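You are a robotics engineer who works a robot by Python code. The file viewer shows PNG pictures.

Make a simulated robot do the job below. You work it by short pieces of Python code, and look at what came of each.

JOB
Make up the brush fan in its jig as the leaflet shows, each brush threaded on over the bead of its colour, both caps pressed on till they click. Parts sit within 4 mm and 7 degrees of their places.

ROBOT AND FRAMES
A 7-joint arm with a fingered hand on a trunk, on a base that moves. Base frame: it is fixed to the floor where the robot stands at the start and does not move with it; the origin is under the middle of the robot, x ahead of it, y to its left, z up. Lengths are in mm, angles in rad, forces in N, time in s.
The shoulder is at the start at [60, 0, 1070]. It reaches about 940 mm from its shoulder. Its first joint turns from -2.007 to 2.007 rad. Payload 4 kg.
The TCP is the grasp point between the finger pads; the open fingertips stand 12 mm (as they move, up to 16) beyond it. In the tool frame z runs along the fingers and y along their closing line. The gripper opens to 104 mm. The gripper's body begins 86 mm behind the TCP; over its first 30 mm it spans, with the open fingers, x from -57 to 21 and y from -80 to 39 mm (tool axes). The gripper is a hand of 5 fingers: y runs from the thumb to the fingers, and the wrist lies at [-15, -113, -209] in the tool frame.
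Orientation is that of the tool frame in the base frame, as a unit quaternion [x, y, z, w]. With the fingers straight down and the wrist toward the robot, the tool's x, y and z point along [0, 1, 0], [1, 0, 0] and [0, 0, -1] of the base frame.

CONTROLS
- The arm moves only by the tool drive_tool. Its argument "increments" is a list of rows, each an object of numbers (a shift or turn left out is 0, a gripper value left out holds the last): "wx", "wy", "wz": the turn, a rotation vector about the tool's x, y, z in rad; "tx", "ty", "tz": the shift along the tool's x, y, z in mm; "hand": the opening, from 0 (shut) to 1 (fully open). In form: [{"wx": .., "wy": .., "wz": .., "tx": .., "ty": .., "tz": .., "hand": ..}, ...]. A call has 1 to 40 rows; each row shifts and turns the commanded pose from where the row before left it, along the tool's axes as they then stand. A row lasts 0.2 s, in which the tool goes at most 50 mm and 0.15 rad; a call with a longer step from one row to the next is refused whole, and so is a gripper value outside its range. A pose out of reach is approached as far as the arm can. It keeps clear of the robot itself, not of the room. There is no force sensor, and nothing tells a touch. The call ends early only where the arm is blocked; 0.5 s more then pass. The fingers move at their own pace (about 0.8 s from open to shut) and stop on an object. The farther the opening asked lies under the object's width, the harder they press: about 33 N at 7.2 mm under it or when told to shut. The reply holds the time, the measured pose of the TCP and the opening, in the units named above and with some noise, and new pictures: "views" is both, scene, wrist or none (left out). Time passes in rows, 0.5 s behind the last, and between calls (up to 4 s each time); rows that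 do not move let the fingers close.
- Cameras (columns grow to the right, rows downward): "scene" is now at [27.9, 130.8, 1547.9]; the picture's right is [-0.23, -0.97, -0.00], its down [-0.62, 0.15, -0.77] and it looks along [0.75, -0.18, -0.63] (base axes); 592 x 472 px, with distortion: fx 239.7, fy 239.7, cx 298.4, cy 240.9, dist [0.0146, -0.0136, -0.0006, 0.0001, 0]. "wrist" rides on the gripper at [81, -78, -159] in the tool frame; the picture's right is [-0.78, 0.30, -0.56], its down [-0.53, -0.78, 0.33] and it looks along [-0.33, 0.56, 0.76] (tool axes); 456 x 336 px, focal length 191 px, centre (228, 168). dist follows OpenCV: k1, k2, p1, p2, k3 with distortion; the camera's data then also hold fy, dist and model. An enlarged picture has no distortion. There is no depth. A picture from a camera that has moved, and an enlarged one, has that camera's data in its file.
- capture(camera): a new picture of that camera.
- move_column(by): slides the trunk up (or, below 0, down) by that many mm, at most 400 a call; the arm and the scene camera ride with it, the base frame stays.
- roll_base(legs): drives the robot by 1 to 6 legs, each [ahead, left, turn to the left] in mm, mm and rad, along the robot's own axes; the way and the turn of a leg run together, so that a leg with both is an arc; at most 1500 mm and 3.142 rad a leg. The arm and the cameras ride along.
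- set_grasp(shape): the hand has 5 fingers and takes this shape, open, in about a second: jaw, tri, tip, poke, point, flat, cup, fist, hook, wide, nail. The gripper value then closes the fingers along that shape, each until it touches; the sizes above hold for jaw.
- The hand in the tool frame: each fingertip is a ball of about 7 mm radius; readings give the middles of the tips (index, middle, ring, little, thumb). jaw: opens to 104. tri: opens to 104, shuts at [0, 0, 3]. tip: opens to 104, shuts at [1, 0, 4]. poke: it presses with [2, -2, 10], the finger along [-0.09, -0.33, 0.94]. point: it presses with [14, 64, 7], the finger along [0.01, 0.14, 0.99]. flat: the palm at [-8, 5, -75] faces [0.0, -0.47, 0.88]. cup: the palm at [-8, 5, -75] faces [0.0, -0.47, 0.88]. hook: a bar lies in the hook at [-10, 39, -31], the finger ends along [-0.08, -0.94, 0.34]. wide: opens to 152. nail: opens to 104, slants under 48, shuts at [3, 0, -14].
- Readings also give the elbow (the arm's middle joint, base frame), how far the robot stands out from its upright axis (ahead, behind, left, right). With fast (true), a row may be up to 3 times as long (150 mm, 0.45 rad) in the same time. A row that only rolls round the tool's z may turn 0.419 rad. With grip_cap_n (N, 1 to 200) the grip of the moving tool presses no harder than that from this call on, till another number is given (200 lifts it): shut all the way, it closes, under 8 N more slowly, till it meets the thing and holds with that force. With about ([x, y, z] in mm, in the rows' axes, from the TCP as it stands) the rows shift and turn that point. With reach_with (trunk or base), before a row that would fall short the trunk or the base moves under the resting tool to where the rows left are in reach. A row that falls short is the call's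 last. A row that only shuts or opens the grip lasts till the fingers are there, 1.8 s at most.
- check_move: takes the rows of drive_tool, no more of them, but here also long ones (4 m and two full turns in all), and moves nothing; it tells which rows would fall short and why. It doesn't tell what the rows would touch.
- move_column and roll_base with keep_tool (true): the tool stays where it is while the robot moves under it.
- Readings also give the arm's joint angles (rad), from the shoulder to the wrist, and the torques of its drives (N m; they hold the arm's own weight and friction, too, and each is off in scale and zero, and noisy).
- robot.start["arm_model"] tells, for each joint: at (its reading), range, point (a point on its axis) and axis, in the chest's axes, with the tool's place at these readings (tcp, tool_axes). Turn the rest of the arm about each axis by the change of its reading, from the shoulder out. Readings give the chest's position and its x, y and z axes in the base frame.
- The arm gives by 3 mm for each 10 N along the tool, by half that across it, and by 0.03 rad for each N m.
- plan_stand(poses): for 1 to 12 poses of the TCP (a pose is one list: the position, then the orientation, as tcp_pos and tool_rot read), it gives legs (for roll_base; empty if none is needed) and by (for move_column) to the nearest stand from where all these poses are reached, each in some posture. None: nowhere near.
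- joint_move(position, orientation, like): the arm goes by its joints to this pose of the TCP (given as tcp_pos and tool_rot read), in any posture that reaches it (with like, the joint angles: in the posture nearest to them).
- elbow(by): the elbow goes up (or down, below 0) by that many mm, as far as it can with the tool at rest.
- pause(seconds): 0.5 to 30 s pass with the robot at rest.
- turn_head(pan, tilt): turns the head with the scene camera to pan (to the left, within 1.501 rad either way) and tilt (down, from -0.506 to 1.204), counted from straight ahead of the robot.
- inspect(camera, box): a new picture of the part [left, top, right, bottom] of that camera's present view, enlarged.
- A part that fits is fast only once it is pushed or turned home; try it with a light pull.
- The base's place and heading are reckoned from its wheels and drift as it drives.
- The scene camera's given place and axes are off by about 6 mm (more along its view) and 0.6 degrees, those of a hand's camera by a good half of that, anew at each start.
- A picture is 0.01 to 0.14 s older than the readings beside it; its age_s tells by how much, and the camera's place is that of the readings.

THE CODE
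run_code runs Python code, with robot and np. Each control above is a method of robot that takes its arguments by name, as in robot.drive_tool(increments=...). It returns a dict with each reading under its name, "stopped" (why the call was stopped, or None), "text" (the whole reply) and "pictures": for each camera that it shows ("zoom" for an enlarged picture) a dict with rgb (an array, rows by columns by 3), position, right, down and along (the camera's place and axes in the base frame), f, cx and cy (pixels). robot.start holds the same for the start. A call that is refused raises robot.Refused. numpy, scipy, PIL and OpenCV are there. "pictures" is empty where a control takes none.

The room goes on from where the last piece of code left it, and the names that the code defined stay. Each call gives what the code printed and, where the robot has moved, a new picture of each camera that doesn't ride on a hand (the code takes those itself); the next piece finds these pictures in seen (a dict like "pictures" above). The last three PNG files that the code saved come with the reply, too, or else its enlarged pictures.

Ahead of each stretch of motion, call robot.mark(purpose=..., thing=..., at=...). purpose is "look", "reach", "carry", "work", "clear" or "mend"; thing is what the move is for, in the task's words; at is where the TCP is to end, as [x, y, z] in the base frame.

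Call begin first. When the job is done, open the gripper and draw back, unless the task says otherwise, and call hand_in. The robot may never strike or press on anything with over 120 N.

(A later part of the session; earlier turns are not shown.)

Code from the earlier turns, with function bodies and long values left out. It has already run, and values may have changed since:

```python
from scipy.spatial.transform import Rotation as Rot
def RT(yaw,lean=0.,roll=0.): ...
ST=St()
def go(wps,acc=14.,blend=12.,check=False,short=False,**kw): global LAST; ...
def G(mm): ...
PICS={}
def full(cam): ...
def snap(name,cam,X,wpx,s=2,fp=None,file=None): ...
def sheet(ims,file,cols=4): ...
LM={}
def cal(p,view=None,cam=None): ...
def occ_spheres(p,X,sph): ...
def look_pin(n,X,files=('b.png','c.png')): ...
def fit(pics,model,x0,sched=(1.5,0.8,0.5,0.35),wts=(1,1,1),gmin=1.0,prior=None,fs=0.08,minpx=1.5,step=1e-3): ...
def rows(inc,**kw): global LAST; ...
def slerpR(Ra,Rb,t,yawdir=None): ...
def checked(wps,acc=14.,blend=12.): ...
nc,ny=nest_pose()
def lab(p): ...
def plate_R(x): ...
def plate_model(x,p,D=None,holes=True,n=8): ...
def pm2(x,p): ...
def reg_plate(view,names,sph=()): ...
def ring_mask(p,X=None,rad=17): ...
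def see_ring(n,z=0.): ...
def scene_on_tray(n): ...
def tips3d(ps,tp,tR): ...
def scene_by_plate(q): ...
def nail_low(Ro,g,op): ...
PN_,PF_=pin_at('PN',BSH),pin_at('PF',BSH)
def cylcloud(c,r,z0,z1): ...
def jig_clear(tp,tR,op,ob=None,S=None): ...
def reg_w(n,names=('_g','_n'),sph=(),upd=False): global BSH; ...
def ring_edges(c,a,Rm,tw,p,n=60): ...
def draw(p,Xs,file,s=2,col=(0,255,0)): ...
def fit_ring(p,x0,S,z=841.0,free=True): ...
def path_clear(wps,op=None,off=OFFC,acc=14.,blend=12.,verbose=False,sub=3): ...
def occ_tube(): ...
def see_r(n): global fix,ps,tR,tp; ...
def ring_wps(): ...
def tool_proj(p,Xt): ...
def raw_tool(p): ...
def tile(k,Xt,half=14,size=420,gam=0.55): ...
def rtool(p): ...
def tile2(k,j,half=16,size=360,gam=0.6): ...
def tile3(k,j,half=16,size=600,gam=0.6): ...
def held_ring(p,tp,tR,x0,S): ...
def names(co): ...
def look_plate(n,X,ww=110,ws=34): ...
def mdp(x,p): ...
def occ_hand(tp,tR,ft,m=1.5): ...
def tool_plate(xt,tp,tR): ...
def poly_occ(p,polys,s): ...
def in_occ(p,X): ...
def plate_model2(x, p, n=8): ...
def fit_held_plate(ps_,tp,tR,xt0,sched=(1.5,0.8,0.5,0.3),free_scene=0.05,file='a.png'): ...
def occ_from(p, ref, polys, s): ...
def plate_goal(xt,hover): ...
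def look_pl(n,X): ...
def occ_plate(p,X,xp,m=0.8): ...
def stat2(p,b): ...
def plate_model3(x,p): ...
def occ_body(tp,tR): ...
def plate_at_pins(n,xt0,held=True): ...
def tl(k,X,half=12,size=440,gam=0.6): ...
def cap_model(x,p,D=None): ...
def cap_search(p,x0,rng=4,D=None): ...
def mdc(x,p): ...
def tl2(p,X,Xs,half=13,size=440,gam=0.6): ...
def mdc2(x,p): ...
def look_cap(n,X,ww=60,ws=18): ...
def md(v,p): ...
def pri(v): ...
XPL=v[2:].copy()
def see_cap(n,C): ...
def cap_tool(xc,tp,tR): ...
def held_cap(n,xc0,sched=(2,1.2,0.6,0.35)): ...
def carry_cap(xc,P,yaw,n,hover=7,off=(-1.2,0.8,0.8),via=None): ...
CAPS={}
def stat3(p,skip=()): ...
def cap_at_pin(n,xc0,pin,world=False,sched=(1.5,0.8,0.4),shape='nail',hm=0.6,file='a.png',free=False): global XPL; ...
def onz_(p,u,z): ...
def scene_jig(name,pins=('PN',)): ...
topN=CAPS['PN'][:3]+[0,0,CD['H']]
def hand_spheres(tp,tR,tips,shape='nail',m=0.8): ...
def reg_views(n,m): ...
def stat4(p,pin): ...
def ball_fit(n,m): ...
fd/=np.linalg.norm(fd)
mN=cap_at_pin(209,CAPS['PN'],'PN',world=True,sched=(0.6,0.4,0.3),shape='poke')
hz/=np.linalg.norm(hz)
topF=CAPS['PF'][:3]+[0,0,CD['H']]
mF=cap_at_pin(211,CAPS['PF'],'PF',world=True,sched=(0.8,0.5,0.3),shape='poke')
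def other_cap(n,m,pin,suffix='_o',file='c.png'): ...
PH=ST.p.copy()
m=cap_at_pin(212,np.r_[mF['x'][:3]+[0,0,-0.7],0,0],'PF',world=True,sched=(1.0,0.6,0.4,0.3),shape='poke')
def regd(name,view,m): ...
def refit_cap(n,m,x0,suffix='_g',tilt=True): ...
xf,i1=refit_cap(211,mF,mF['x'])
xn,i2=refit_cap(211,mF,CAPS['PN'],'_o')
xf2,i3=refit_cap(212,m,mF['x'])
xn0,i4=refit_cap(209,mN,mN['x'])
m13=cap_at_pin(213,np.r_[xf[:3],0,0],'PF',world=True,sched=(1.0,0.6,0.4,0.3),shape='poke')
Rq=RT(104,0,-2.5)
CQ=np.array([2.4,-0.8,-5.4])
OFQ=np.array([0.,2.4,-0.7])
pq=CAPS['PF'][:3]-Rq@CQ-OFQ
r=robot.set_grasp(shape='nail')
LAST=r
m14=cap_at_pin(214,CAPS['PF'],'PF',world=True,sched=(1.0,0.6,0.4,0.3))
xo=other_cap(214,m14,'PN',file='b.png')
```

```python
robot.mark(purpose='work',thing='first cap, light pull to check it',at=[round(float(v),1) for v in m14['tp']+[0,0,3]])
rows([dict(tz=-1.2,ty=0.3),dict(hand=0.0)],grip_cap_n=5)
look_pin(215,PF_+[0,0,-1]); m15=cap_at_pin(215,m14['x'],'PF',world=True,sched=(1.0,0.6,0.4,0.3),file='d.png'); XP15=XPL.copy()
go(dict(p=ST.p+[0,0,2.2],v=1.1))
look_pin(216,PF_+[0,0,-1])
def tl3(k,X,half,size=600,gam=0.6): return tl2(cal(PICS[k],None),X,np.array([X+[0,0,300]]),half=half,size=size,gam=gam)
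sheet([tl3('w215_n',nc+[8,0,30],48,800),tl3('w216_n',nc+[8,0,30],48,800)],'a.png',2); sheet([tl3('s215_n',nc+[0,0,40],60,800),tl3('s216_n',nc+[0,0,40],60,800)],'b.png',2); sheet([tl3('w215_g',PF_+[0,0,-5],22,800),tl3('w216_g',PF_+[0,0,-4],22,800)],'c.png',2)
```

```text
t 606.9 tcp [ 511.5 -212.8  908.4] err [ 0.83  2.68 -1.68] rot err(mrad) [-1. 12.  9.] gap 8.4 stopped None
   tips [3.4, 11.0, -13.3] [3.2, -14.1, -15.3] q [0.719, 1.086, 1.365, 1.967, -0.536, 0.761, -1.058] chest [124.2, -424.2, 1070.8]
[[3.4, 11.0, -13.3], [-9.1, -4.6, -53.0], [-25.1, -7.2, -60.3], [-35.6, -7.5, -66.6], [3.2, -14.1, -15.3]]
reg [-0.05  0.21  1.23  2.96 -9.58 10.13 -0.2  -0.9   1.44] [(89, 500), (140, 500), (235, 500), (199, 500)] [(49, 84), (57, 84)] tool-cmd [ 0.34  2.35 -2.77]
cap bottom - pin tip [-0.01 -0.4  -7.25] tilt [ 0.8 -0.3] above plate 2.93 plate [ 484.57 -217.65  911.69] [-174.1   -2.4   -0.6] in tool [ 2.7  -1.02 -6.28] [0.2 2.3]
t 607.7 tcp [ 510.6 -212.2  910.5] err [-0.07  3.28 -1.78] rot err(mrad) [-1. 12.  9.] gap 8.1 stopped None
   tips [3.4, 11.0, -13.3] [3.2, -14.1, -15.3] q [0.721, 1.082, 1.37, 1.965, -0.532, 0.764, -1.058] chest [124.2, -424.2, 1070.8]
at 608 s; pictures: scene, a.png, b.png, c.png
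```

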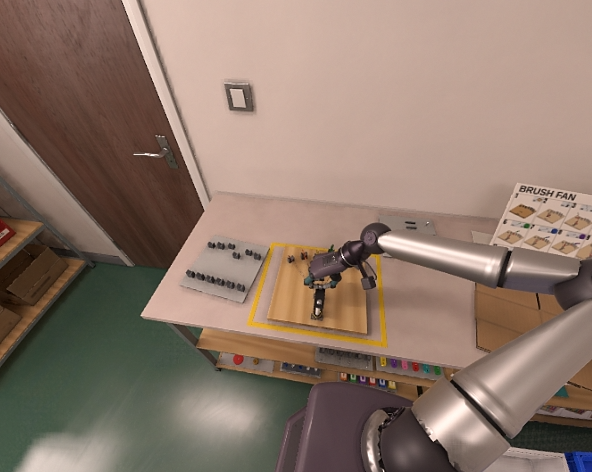

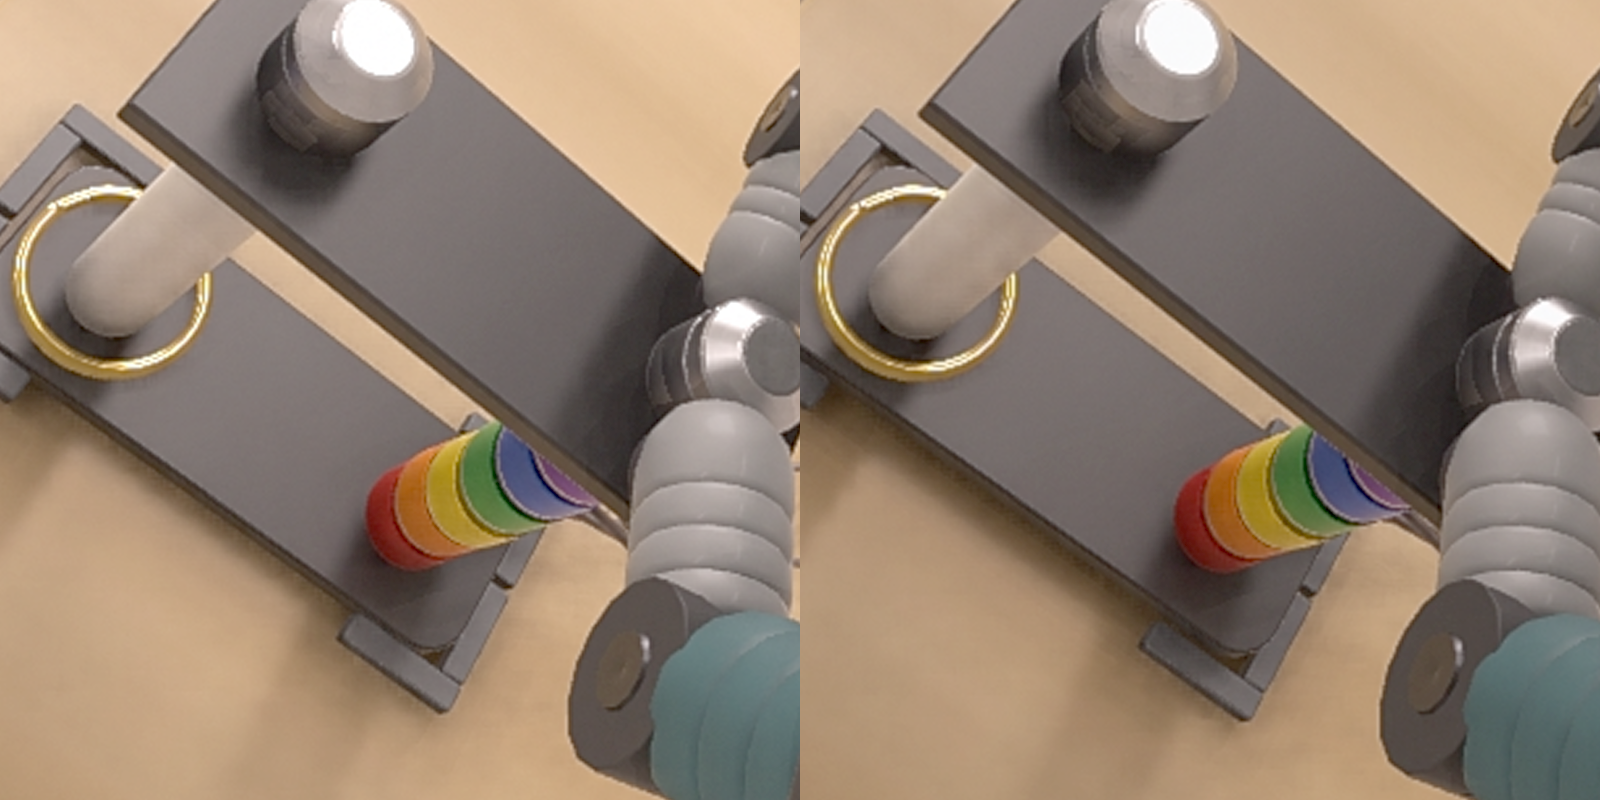

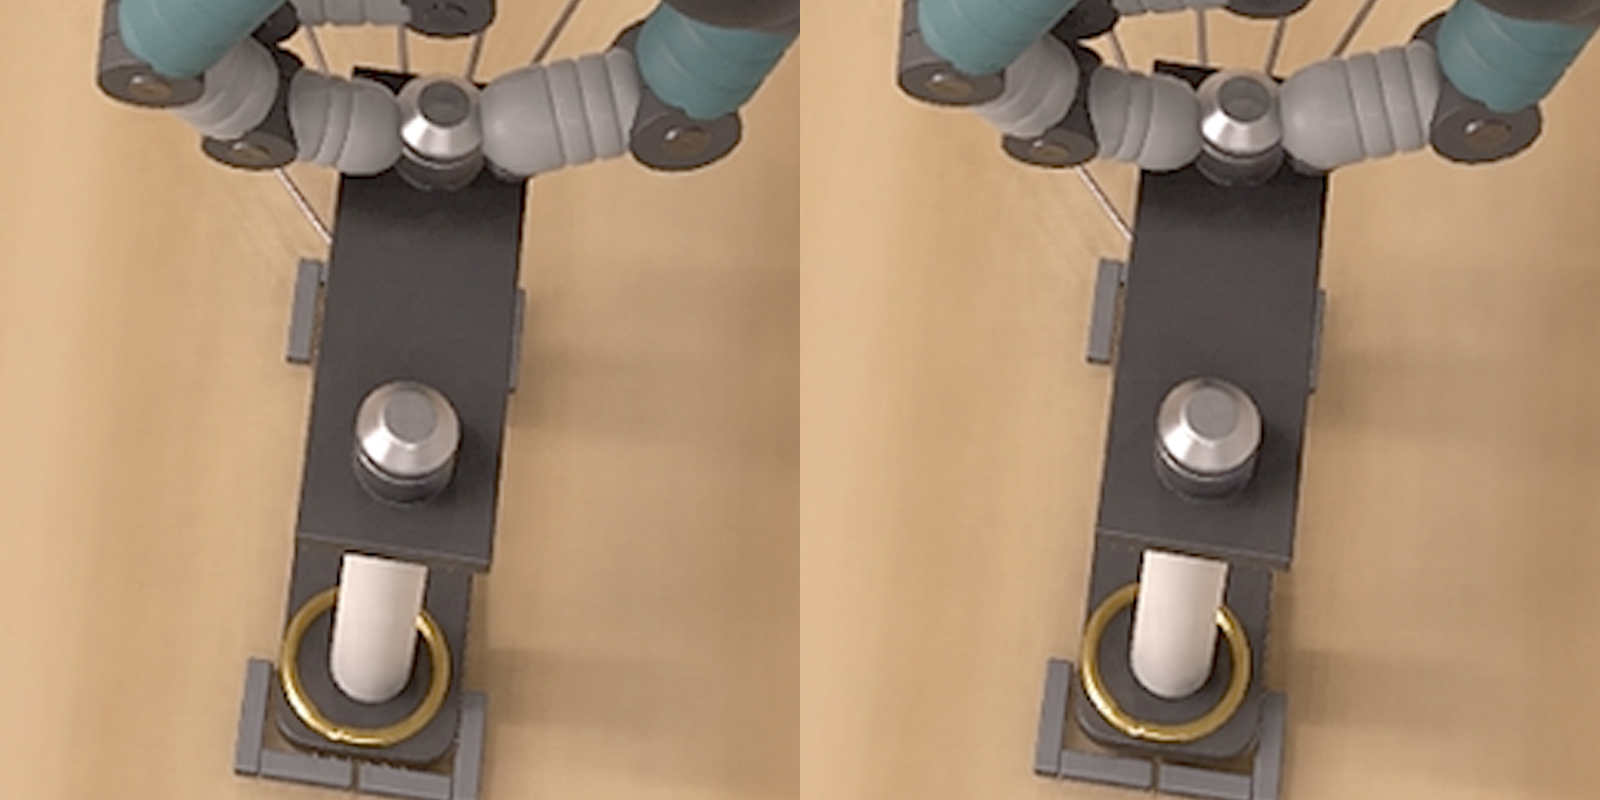

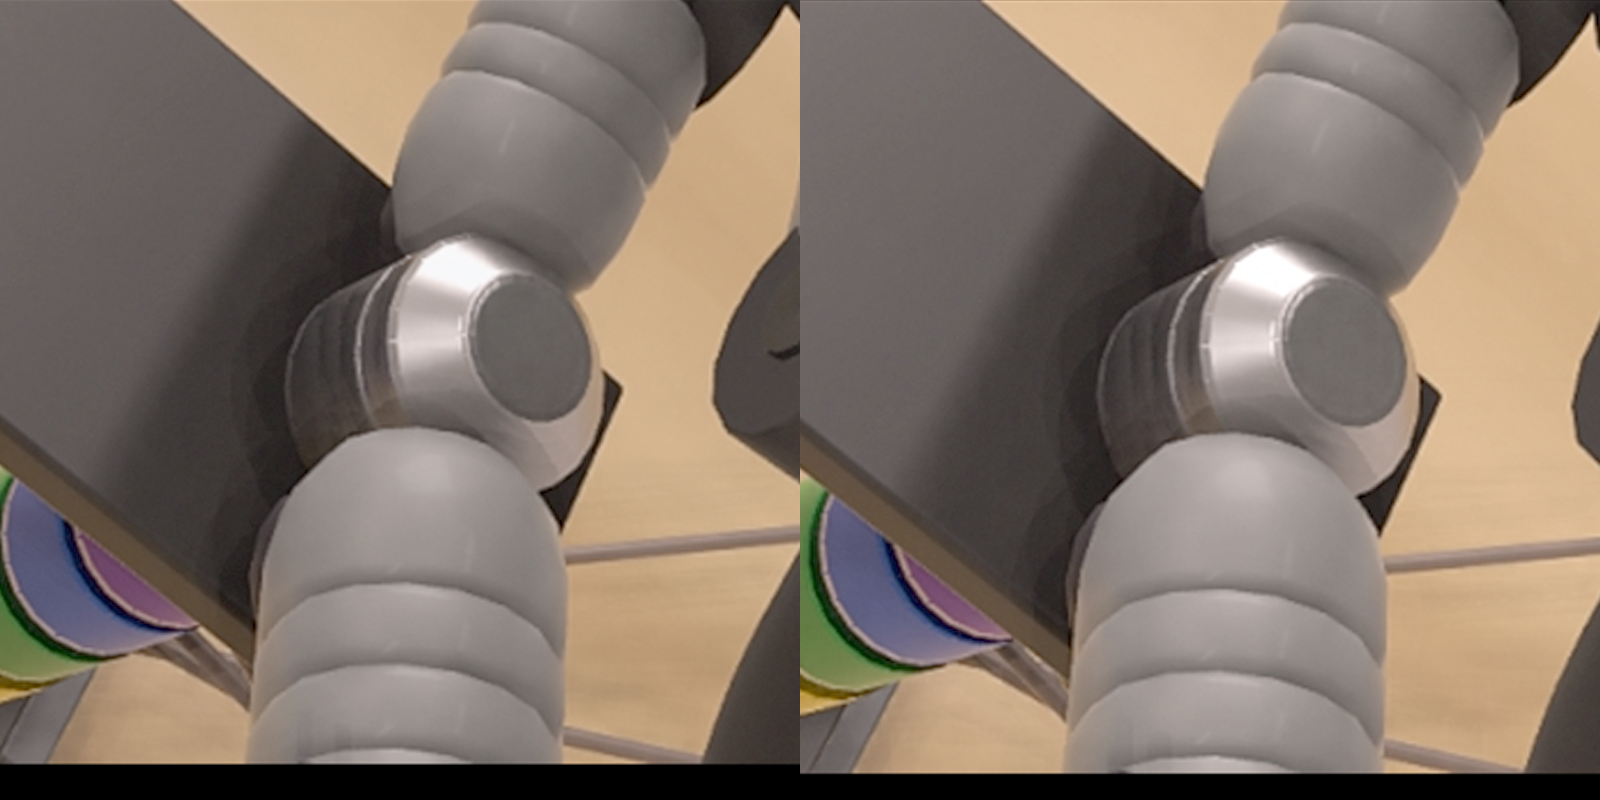

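```python
go(dict(p=ST.p+[0,0,-2.4],v=1.2))
robot.mark(purpose='clear',thing='first cap',at=[round(float(v),1) for v in ST.p])
rows([dict(hand=G(16)),dict(hand=G(25))])
pn_=pq+np.r_[(xo-m14['x'][:3])[:2],0]+[-0.1,0.2,2.2]; print(pn_)
robot.mark(purpose='reach',thing='second cap, for a light pull',at=[round(float(v),1) for v in pn_+[0,2.3,-2.4]])
p0=ST.p.copy()
go([dict(p=p0+[0,0,21],v=10.),dict(p=pn_+[0,0,20],v=16.),dict(p=pn_+[0,0,5],v=8.),dict(p=pn_,v=3.)],blend=5)
CAPS['PN']=np.r_[xo,0,0]
look_pin(217,PN_+[0,0,-1]); m17=cap_at_pin(217,CAPS['PN'],'PN',world=True,sched=(1.0,0.6,0.4,0.3)); print(LAST['fingertips'])
```

```text
t 608.5 tcp [ 510.7 -212.7  909.6] err [ 0.03  2.78 -0.28] rot err(mrad) [-1. 12.  9.] gap 8.1 stopped None
   tips [3.4, 11.0, -13.3] [3.2, -14.1, -15.3] q [0.717, 1.086, 1.365, 1.963, -0.534, 0.763, -1.058] chest [124.2, -424.2, 1070.8]
t 610.1 tcp [ 510.6 -212.8  909.7] err [-0.07  2.68 -0.18] rot err(mrad) [-1. 10. 11.] gap 24.9 stopped None
   tips [3.5, 20.4, -13.0] [2.0, -20.6, -14.2] q [0.717, 1.084, 1.365, 1.963, -0.534, 0.763, -1.058] chest [124.2, -424.2, 1070.8]
[[3.5, 20.4, -13.0], [-9.2, -4.5, -48.6], [-25.6, -6.3, -55.6], [-35.8, -7.6, -62.6], [2.0, -20.6, -14.2]]
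[ 461.4  -220.76  911.07]
t 612.4 tcp [ 461.  -218.2  908. ] err [-0.4   2.56 -3.07] rot err(mrad) [-1. 10. 13.] gap 24.9 stopped None
   tips [3.5, 20.4, -13.0] [2.0, -20.6, -14.2] q [0.789, 1.025, 1.398, 2.126, -0.522, 0.674, -1.018] chest [124.1, -424.2, 1070.8]
reg [-0.26 -0.96  1.25  1.18  2.42  0.53  0.21 -0.82  1.32] [(124, 484), (211, 500), (121, 484), (106, 500)] [(78, 84), (80, 84)] tool-cmd [ 0.6   3.26 -3.51]
cap bottom - pin tip [-0.03  0.02 -7.92] tilt [ 0.4 -0.4] above plate 0.41 plate [ 484.38 -217.24  911.64] [-174.4   -2.     0.5] in tool [ 3.33 -1.36 -5.4 ] [0.2 2.3]
[[3.5, 20.4, -13.0], [-9.2, -4.5, -48.6], [-24.8, -6.9, -54.8], [-37.0, -8.1, -61.8], [2.0, -20.6, -14.2]]
at 612 s; pictures: scene, b.png, c.png, a.png
```

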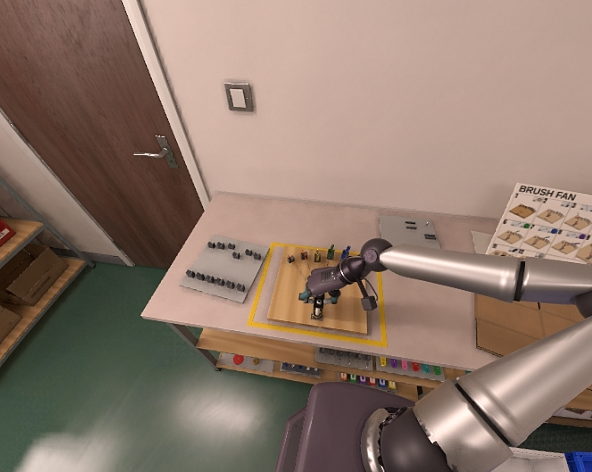

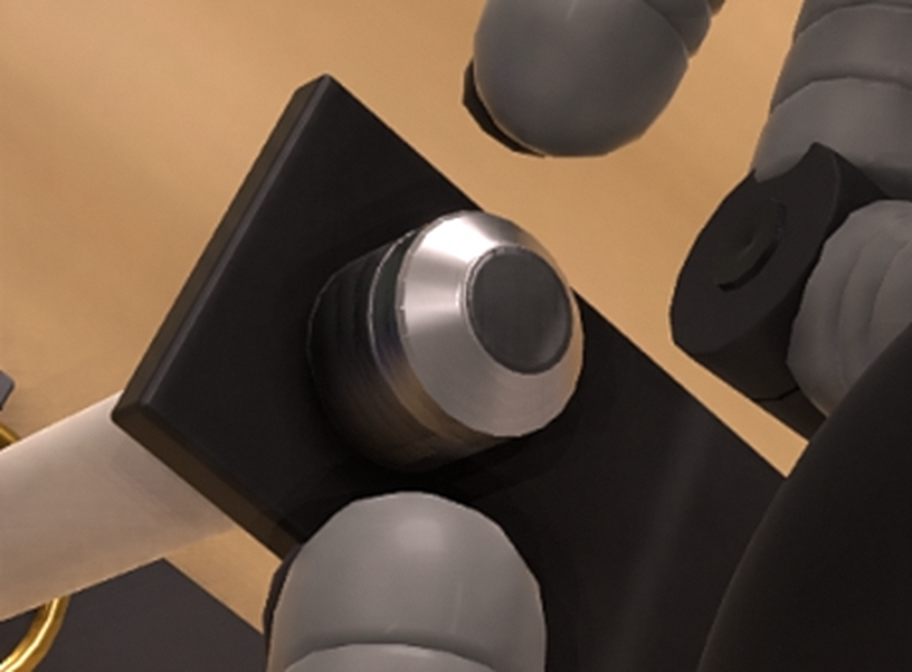

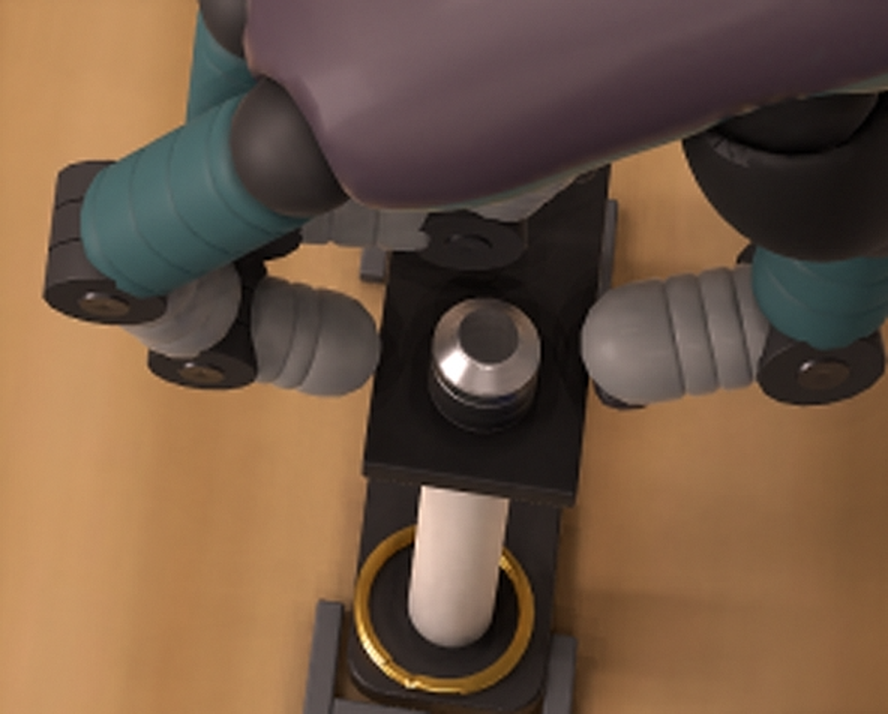

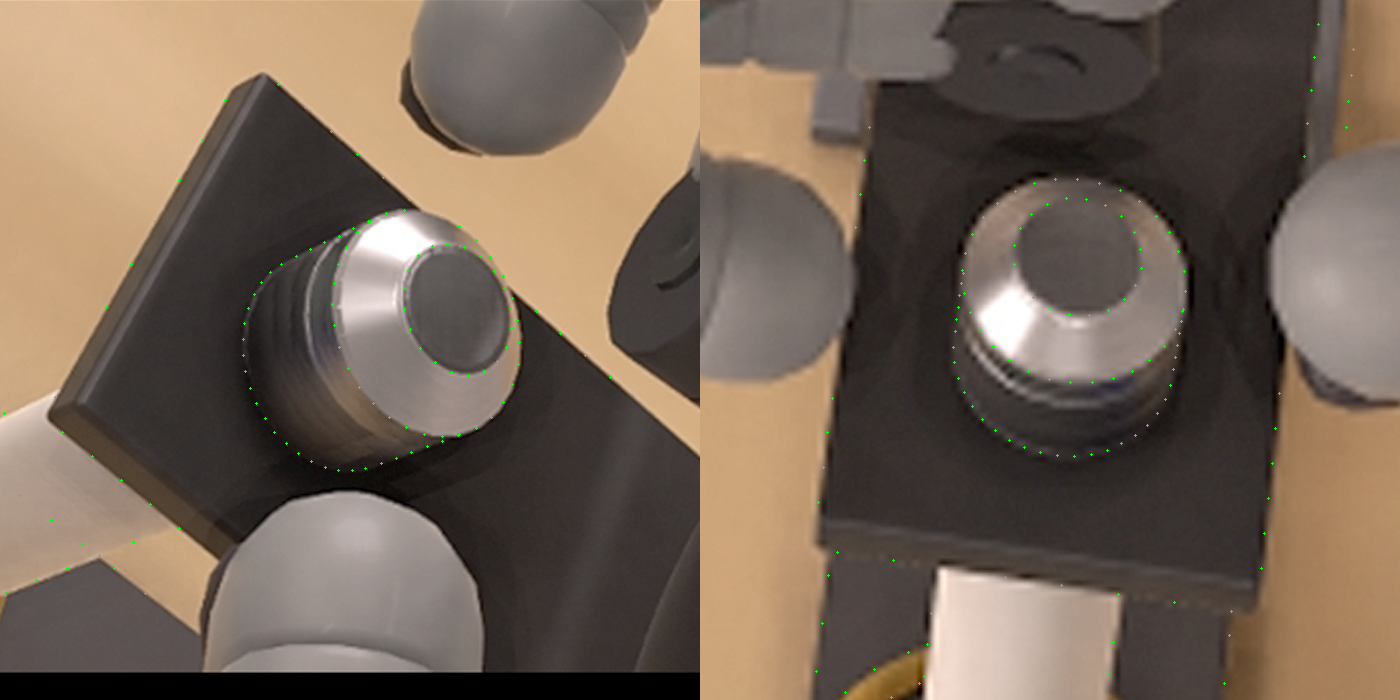

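```python
robot.mark(purpose='work',thing='second cap, light pull to check it',at=[round(float(v),1) for v in m17['tp']+[0,0,2.5]])
rows([dict(tx=0.5,tz=-0.5),dict(hand=0.0)],grip_cap_n=5)
look_pin(218,PN_+[0,0,-1])
go(dict(p=ST.p+[0,0,2.2],v=1.1))
look_pin(219,PN_+[0,0,-1])
Xn=np.r_[PN_[:2],870]
sheet([tl3('w218_n',Xn,42,800),tl3('w219_n',Xn,42,800)],'a.png',2); sheet([tl3('s218_n',Xn+[0,0,10],36,800),tl3('s219_n',Xn+[0,0,10],36,800)],'b.png',2); sheet([tl3('w218_g',PN_+[0,0,-7],22,800),tl3('w219_g',PN_+[0,0,-5],22,800)],'c.png',2)
```

```text
t 614.3 tcp [ 460.8 -218.1  908.4] err [-0.12  2.8  -3.17] rot err(mrad) [ 1. 13. 11.] gap 8.3 stopped None
   tips [4.0, 10.5, -13.2] [2.9, -14.5, -15.3] q [0.789, 1.025, 1.4, 2.128, -0.522, 0.674, -1.018] chest [124.1, -424.2, 1070.8]
[[4.0, 10.5, -13.2], [-9.0, -4.2, -53.9], [-24.8, -7.2, -62.1], [-36.0, -9.0, -67.3], [2.9, -14.5, -15.3]]
t 615.1 tcp [ 462.1 -217.1  911.7] err [ 1.18  3.8  -2.07] rot err(mrad) [ 1. 13. 11.] gap 8.3 stopped None
   tips [2.4, 10.9, -12.7] [2.9, -14.5, -15.3] q [0.792, 1.021, 1.407, 2.126, -0.518, 0.677, -1.016] chest [124.1, -424.2, 1070.8]
at 615 s; pictures: scene, a.png, b.png, c.png
```

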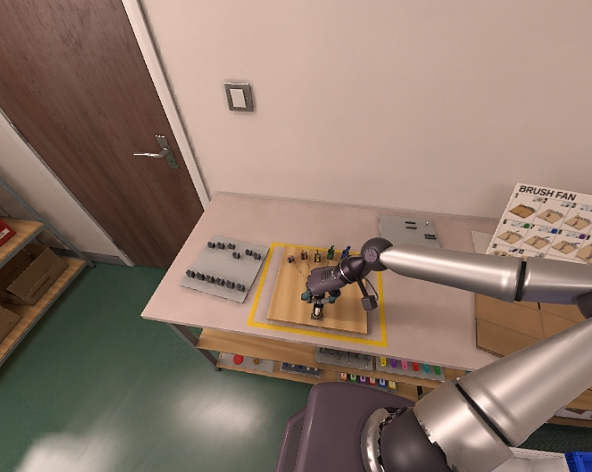

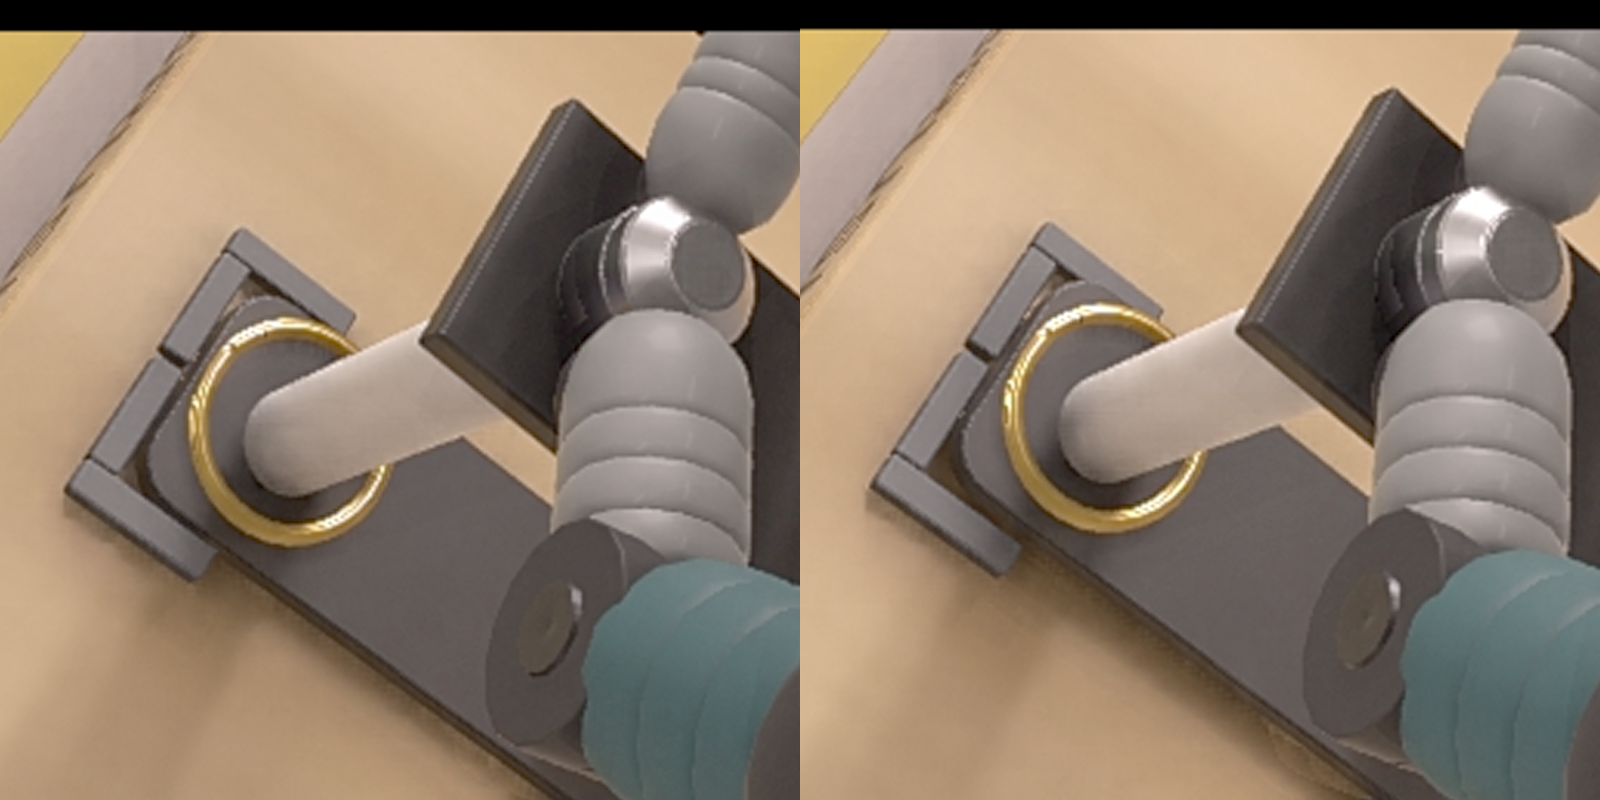

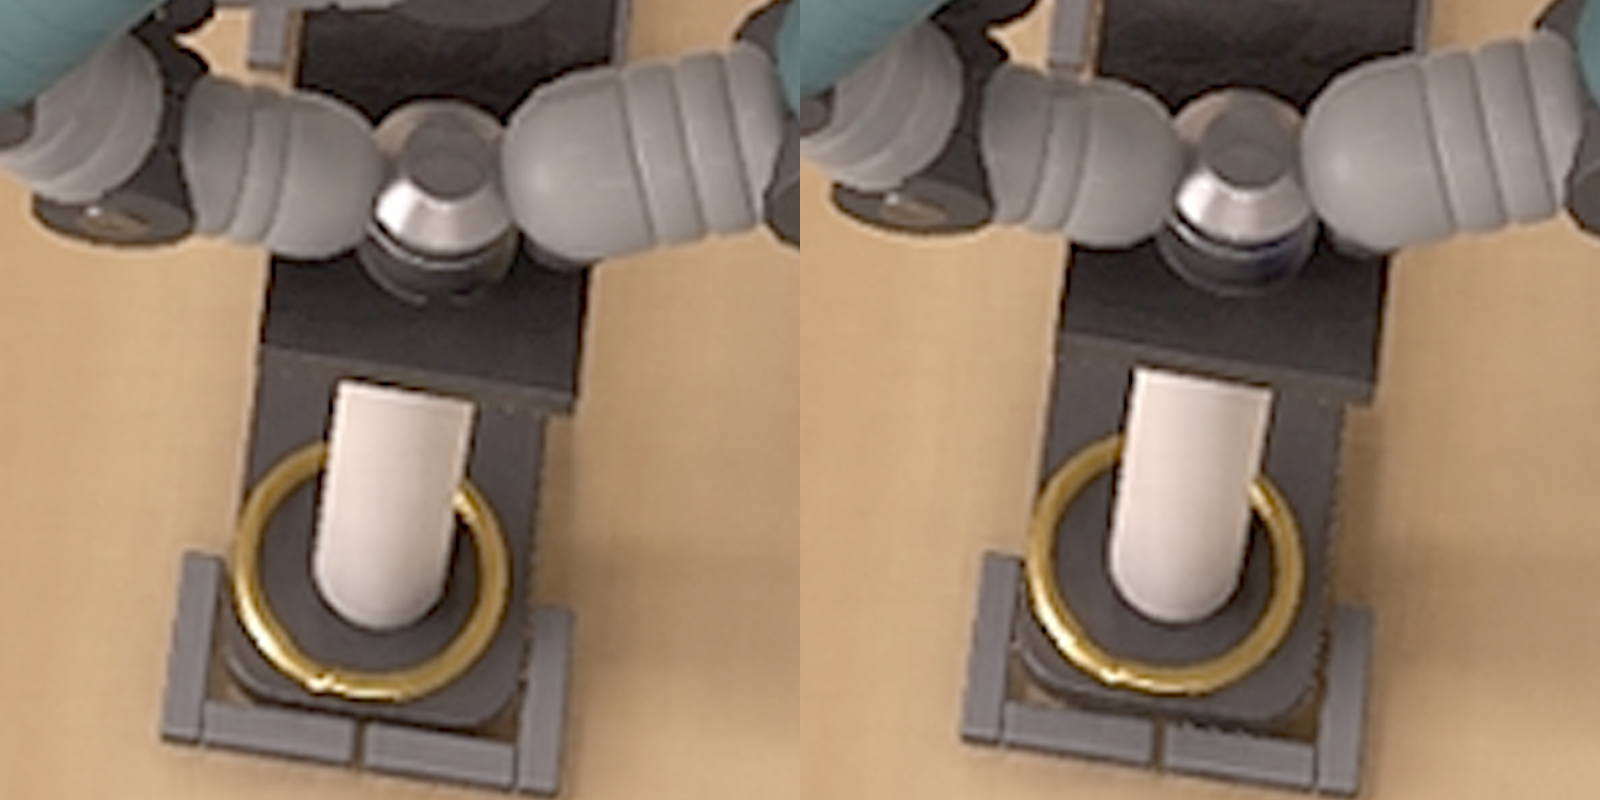

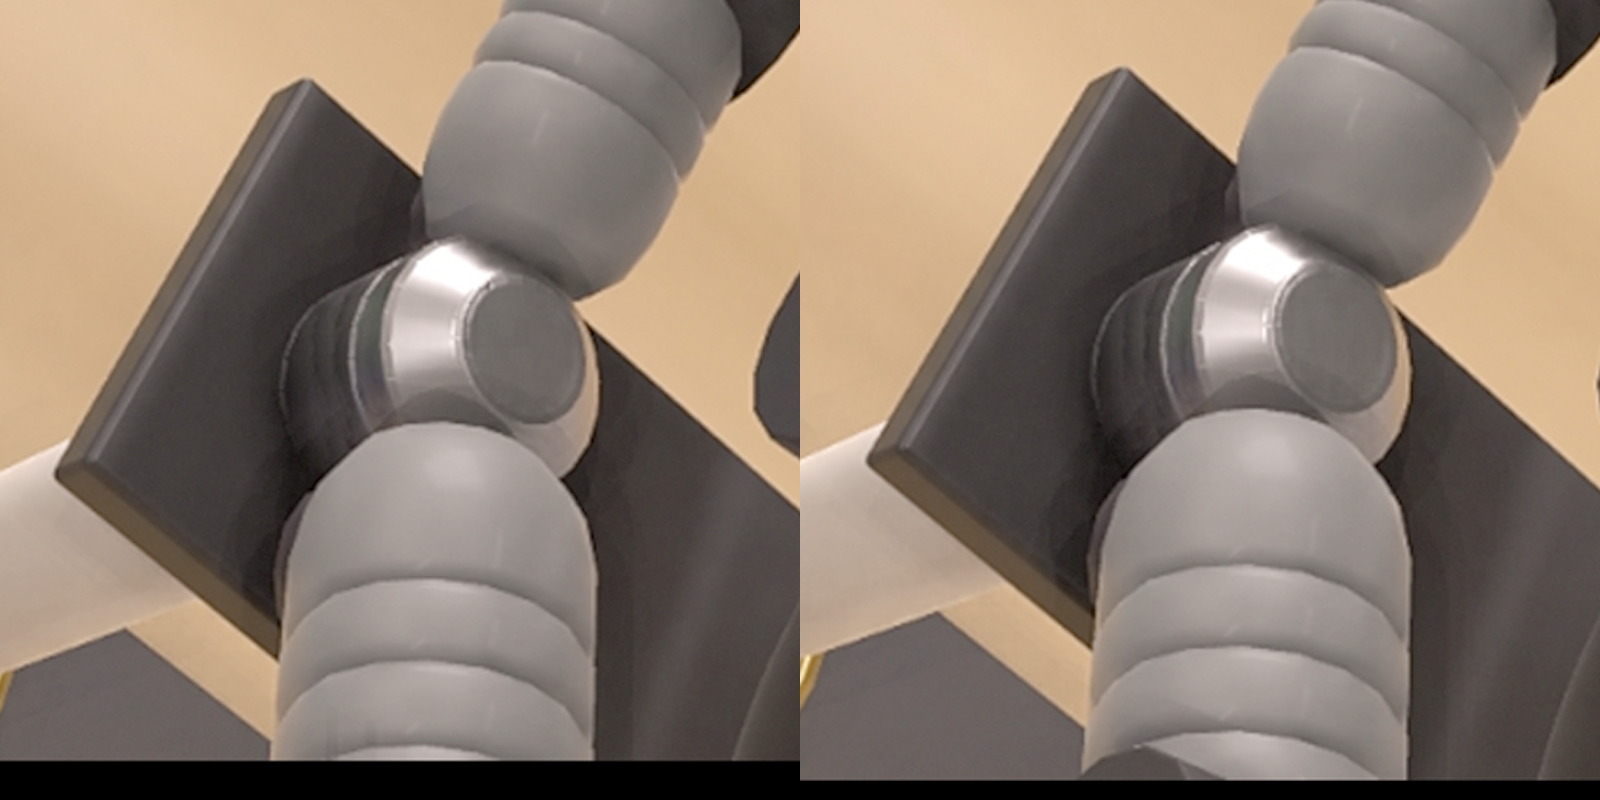

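```python
go(dict(p=ST.p+[0,-0.2,-2.6],v=1.3))
robot.mark(purpose='clear',thing='second cap',at=[470,-420,1010])
rows([dict(hand=G(16)),dict(hand=G(27))])
look_pin(220,PN_+[0,0,-1]); m20=cap_at_pin(220,CAPS['PN'],'PN',world=True,sched=(1.0,0.6,0.4,0.3),file='d.png')
sheet([tl3('w217_n',Xn,42,800),tl3('w220_n',Xn,42,800)],'a.png',2); sheet([tl3('s217_n',Xn+[0,0,10],36,800),tl3('s220_n',Xn+[0,0,10],36,800)],'b.png',2)
```

```text
t 615.9 tcp [ 462.3 -217.8  909.1] err [ 1.38  3.3  -2.07] rot err(mrad) [ 1. 13. 11.] gap 8.3 stopped None
   tips [4.0, 10.9, -12.9] [2.9, -14.5, -15.3] q [0.792, 1.025, 1.401, 2.126, -0.522, 0.675, -1.019] chest [124.0, -424.2, 1070.8]
t 617.6 tcp [ 462.2 -217.7  908.8] err [ 1.28  3.4  -2.37] rot err(mrad) [-1. 12. 11.] gap 27.6 stopped None
   tips [2.0, 21.2, -14.5] [1.7, -20.9, -15.4] q [0.791, 1.025, 1.4, 2.128, -0.522, 0.674, -1.019] chest [124.0, -424.2, 1070.8]
[[2.0, 21.2, -14.5], [-8.9, -4.0, -47.4], [-25.4, -6.2, -55.9], [-37.3, -8.5, -62.6], [1.7, -20.9, -15.4]]
reg [-0.34 -0.82  0.59  1.62  2.86 -0.8  -0.09 -0.29  0.52] [(118, 484), (208, 500), (117, 484), (128, 500)] [(72, 84), (82, 84)] tool-cmd [ 1.48  2.41 -2.63]
cap bottom - pin tip [-0.17  0.   -7.46] tilt [ 0.3 -0.3] above plate 0.45 plate [ 484.38 -217.43  912.07] [-174.6   -1.9    0.6] in tool [ 3.55 -0.13 -4.82] [0.2 2.2]
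at 618 s; pictures: scene, d.png, a.png, b.png
```

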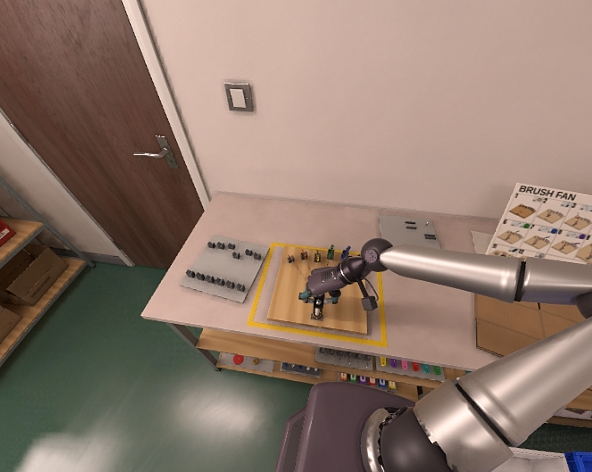

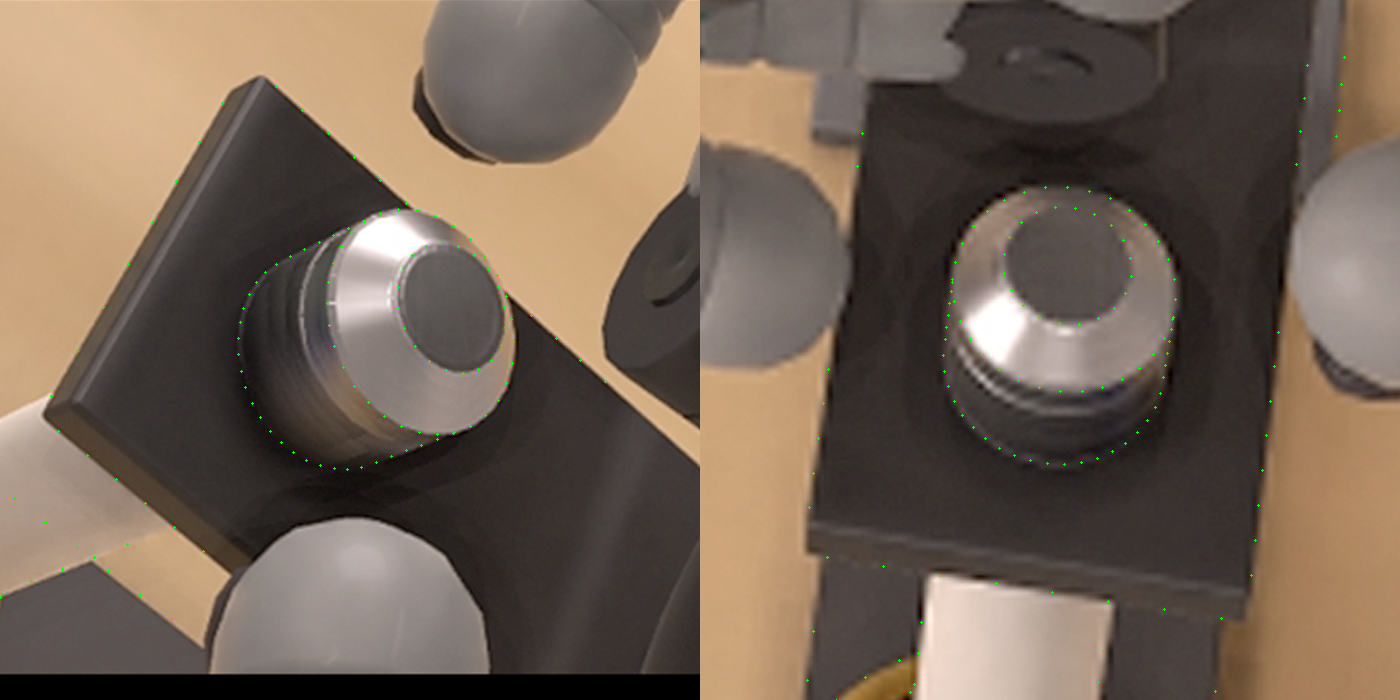

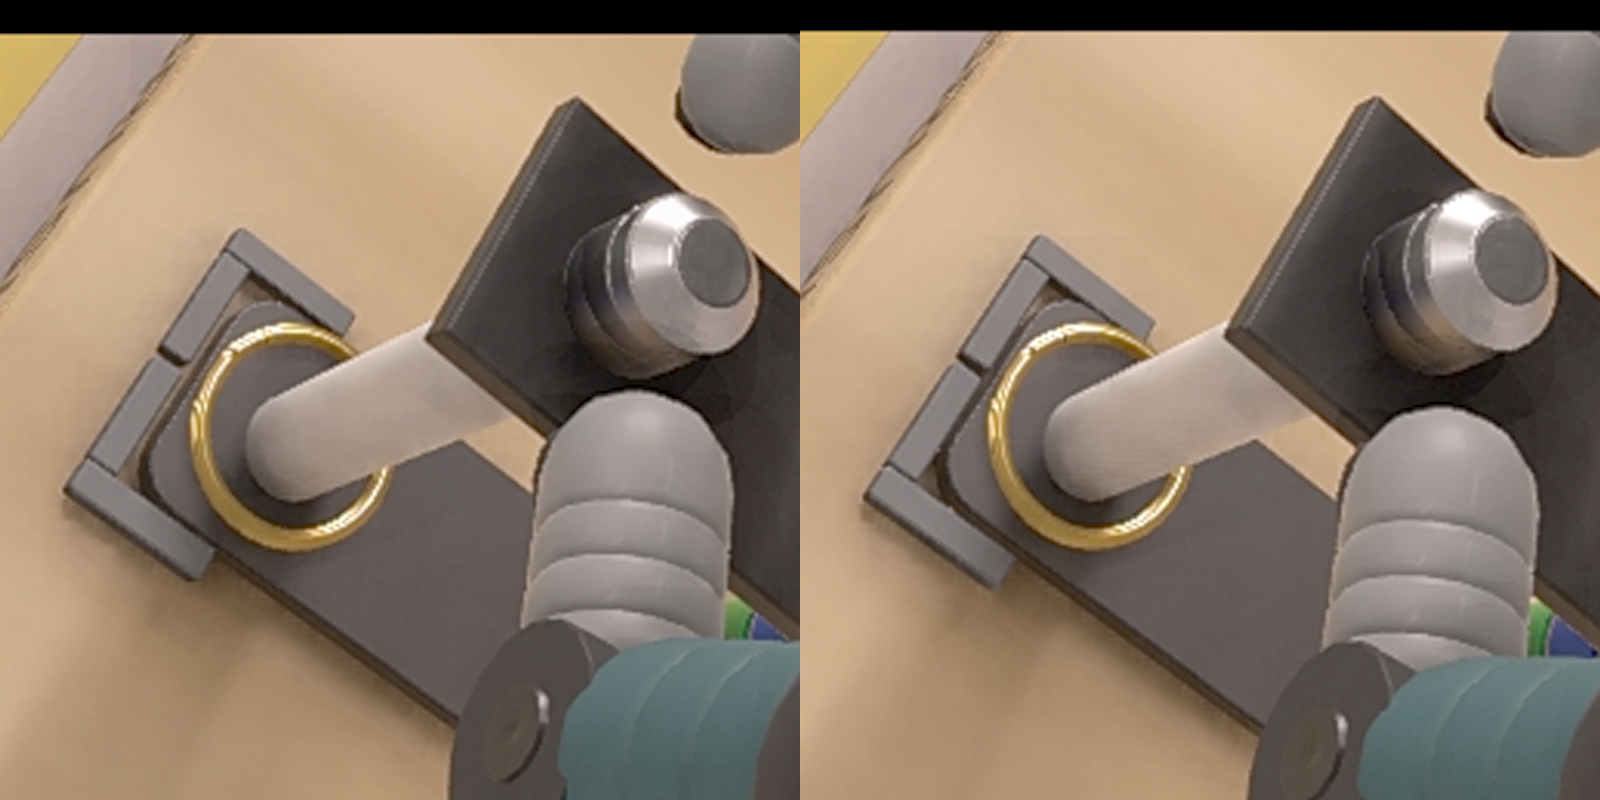

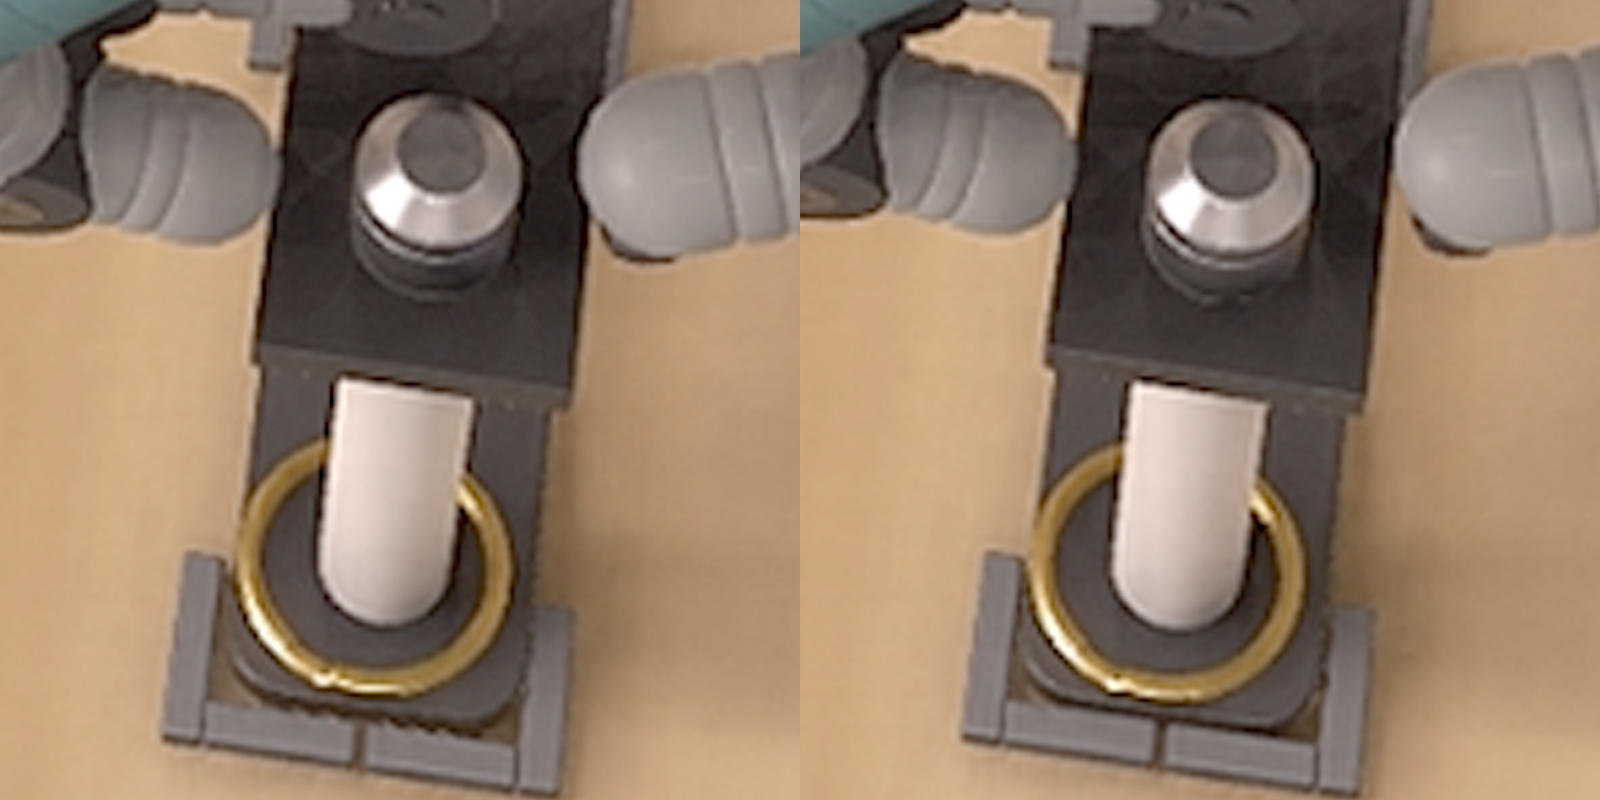

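```python
p0=ST.p.copy(); Re=RT(80,0,0)
wps=[dict(p=p0+[0,0,35],v=14.),dict(p=p0+[0,-30,85],hand=0.6,R=slerpR(ST.R,Re,0.15),v=30.),dict(p=np.array([480,-410,1020.]),hand=1.0,R=Re,v=35.)]
if checked(wps):
    robot.mark(purpose='clear',thing='finished brush fan',at=[480,-410,1020])
    go(wps)
    fs=full('scene'); fw=full('wrist')
    snap('s221_n','scene',nc+[0,0,45],60,fp=fs,file='a.png',s=1.6); snap('s221_f','scene',np.array([600,-200,870.]),130,fp=fs,file='b.png',s=2); snap('w221_n','wrist',nc+[5,0,42],100,fp=fw,file='c.png',s=2.4); snap('w221_f','wrist',np.array([600,-200,870.]),240,fp=fw)
```

```text
11 rows: every row is in reach
t 621.2 tcp [ 484.8 -408.5 1016.7] err [ 4.8  1.5 -3.3] rot err(mrad) [ 1. 14. 14.] gap 93.7 stopped None
   tips [-0.2, 57.8, 1.6] [-0.3, -59.1, 1.8] q [1.552, 0.96, 1.794, 2.087, -0.391, 1.056, -1.012] chest [122.6, -424.7, 1068.9]
at 623 s; pictures: scene, a.png, b.png, c.png
```

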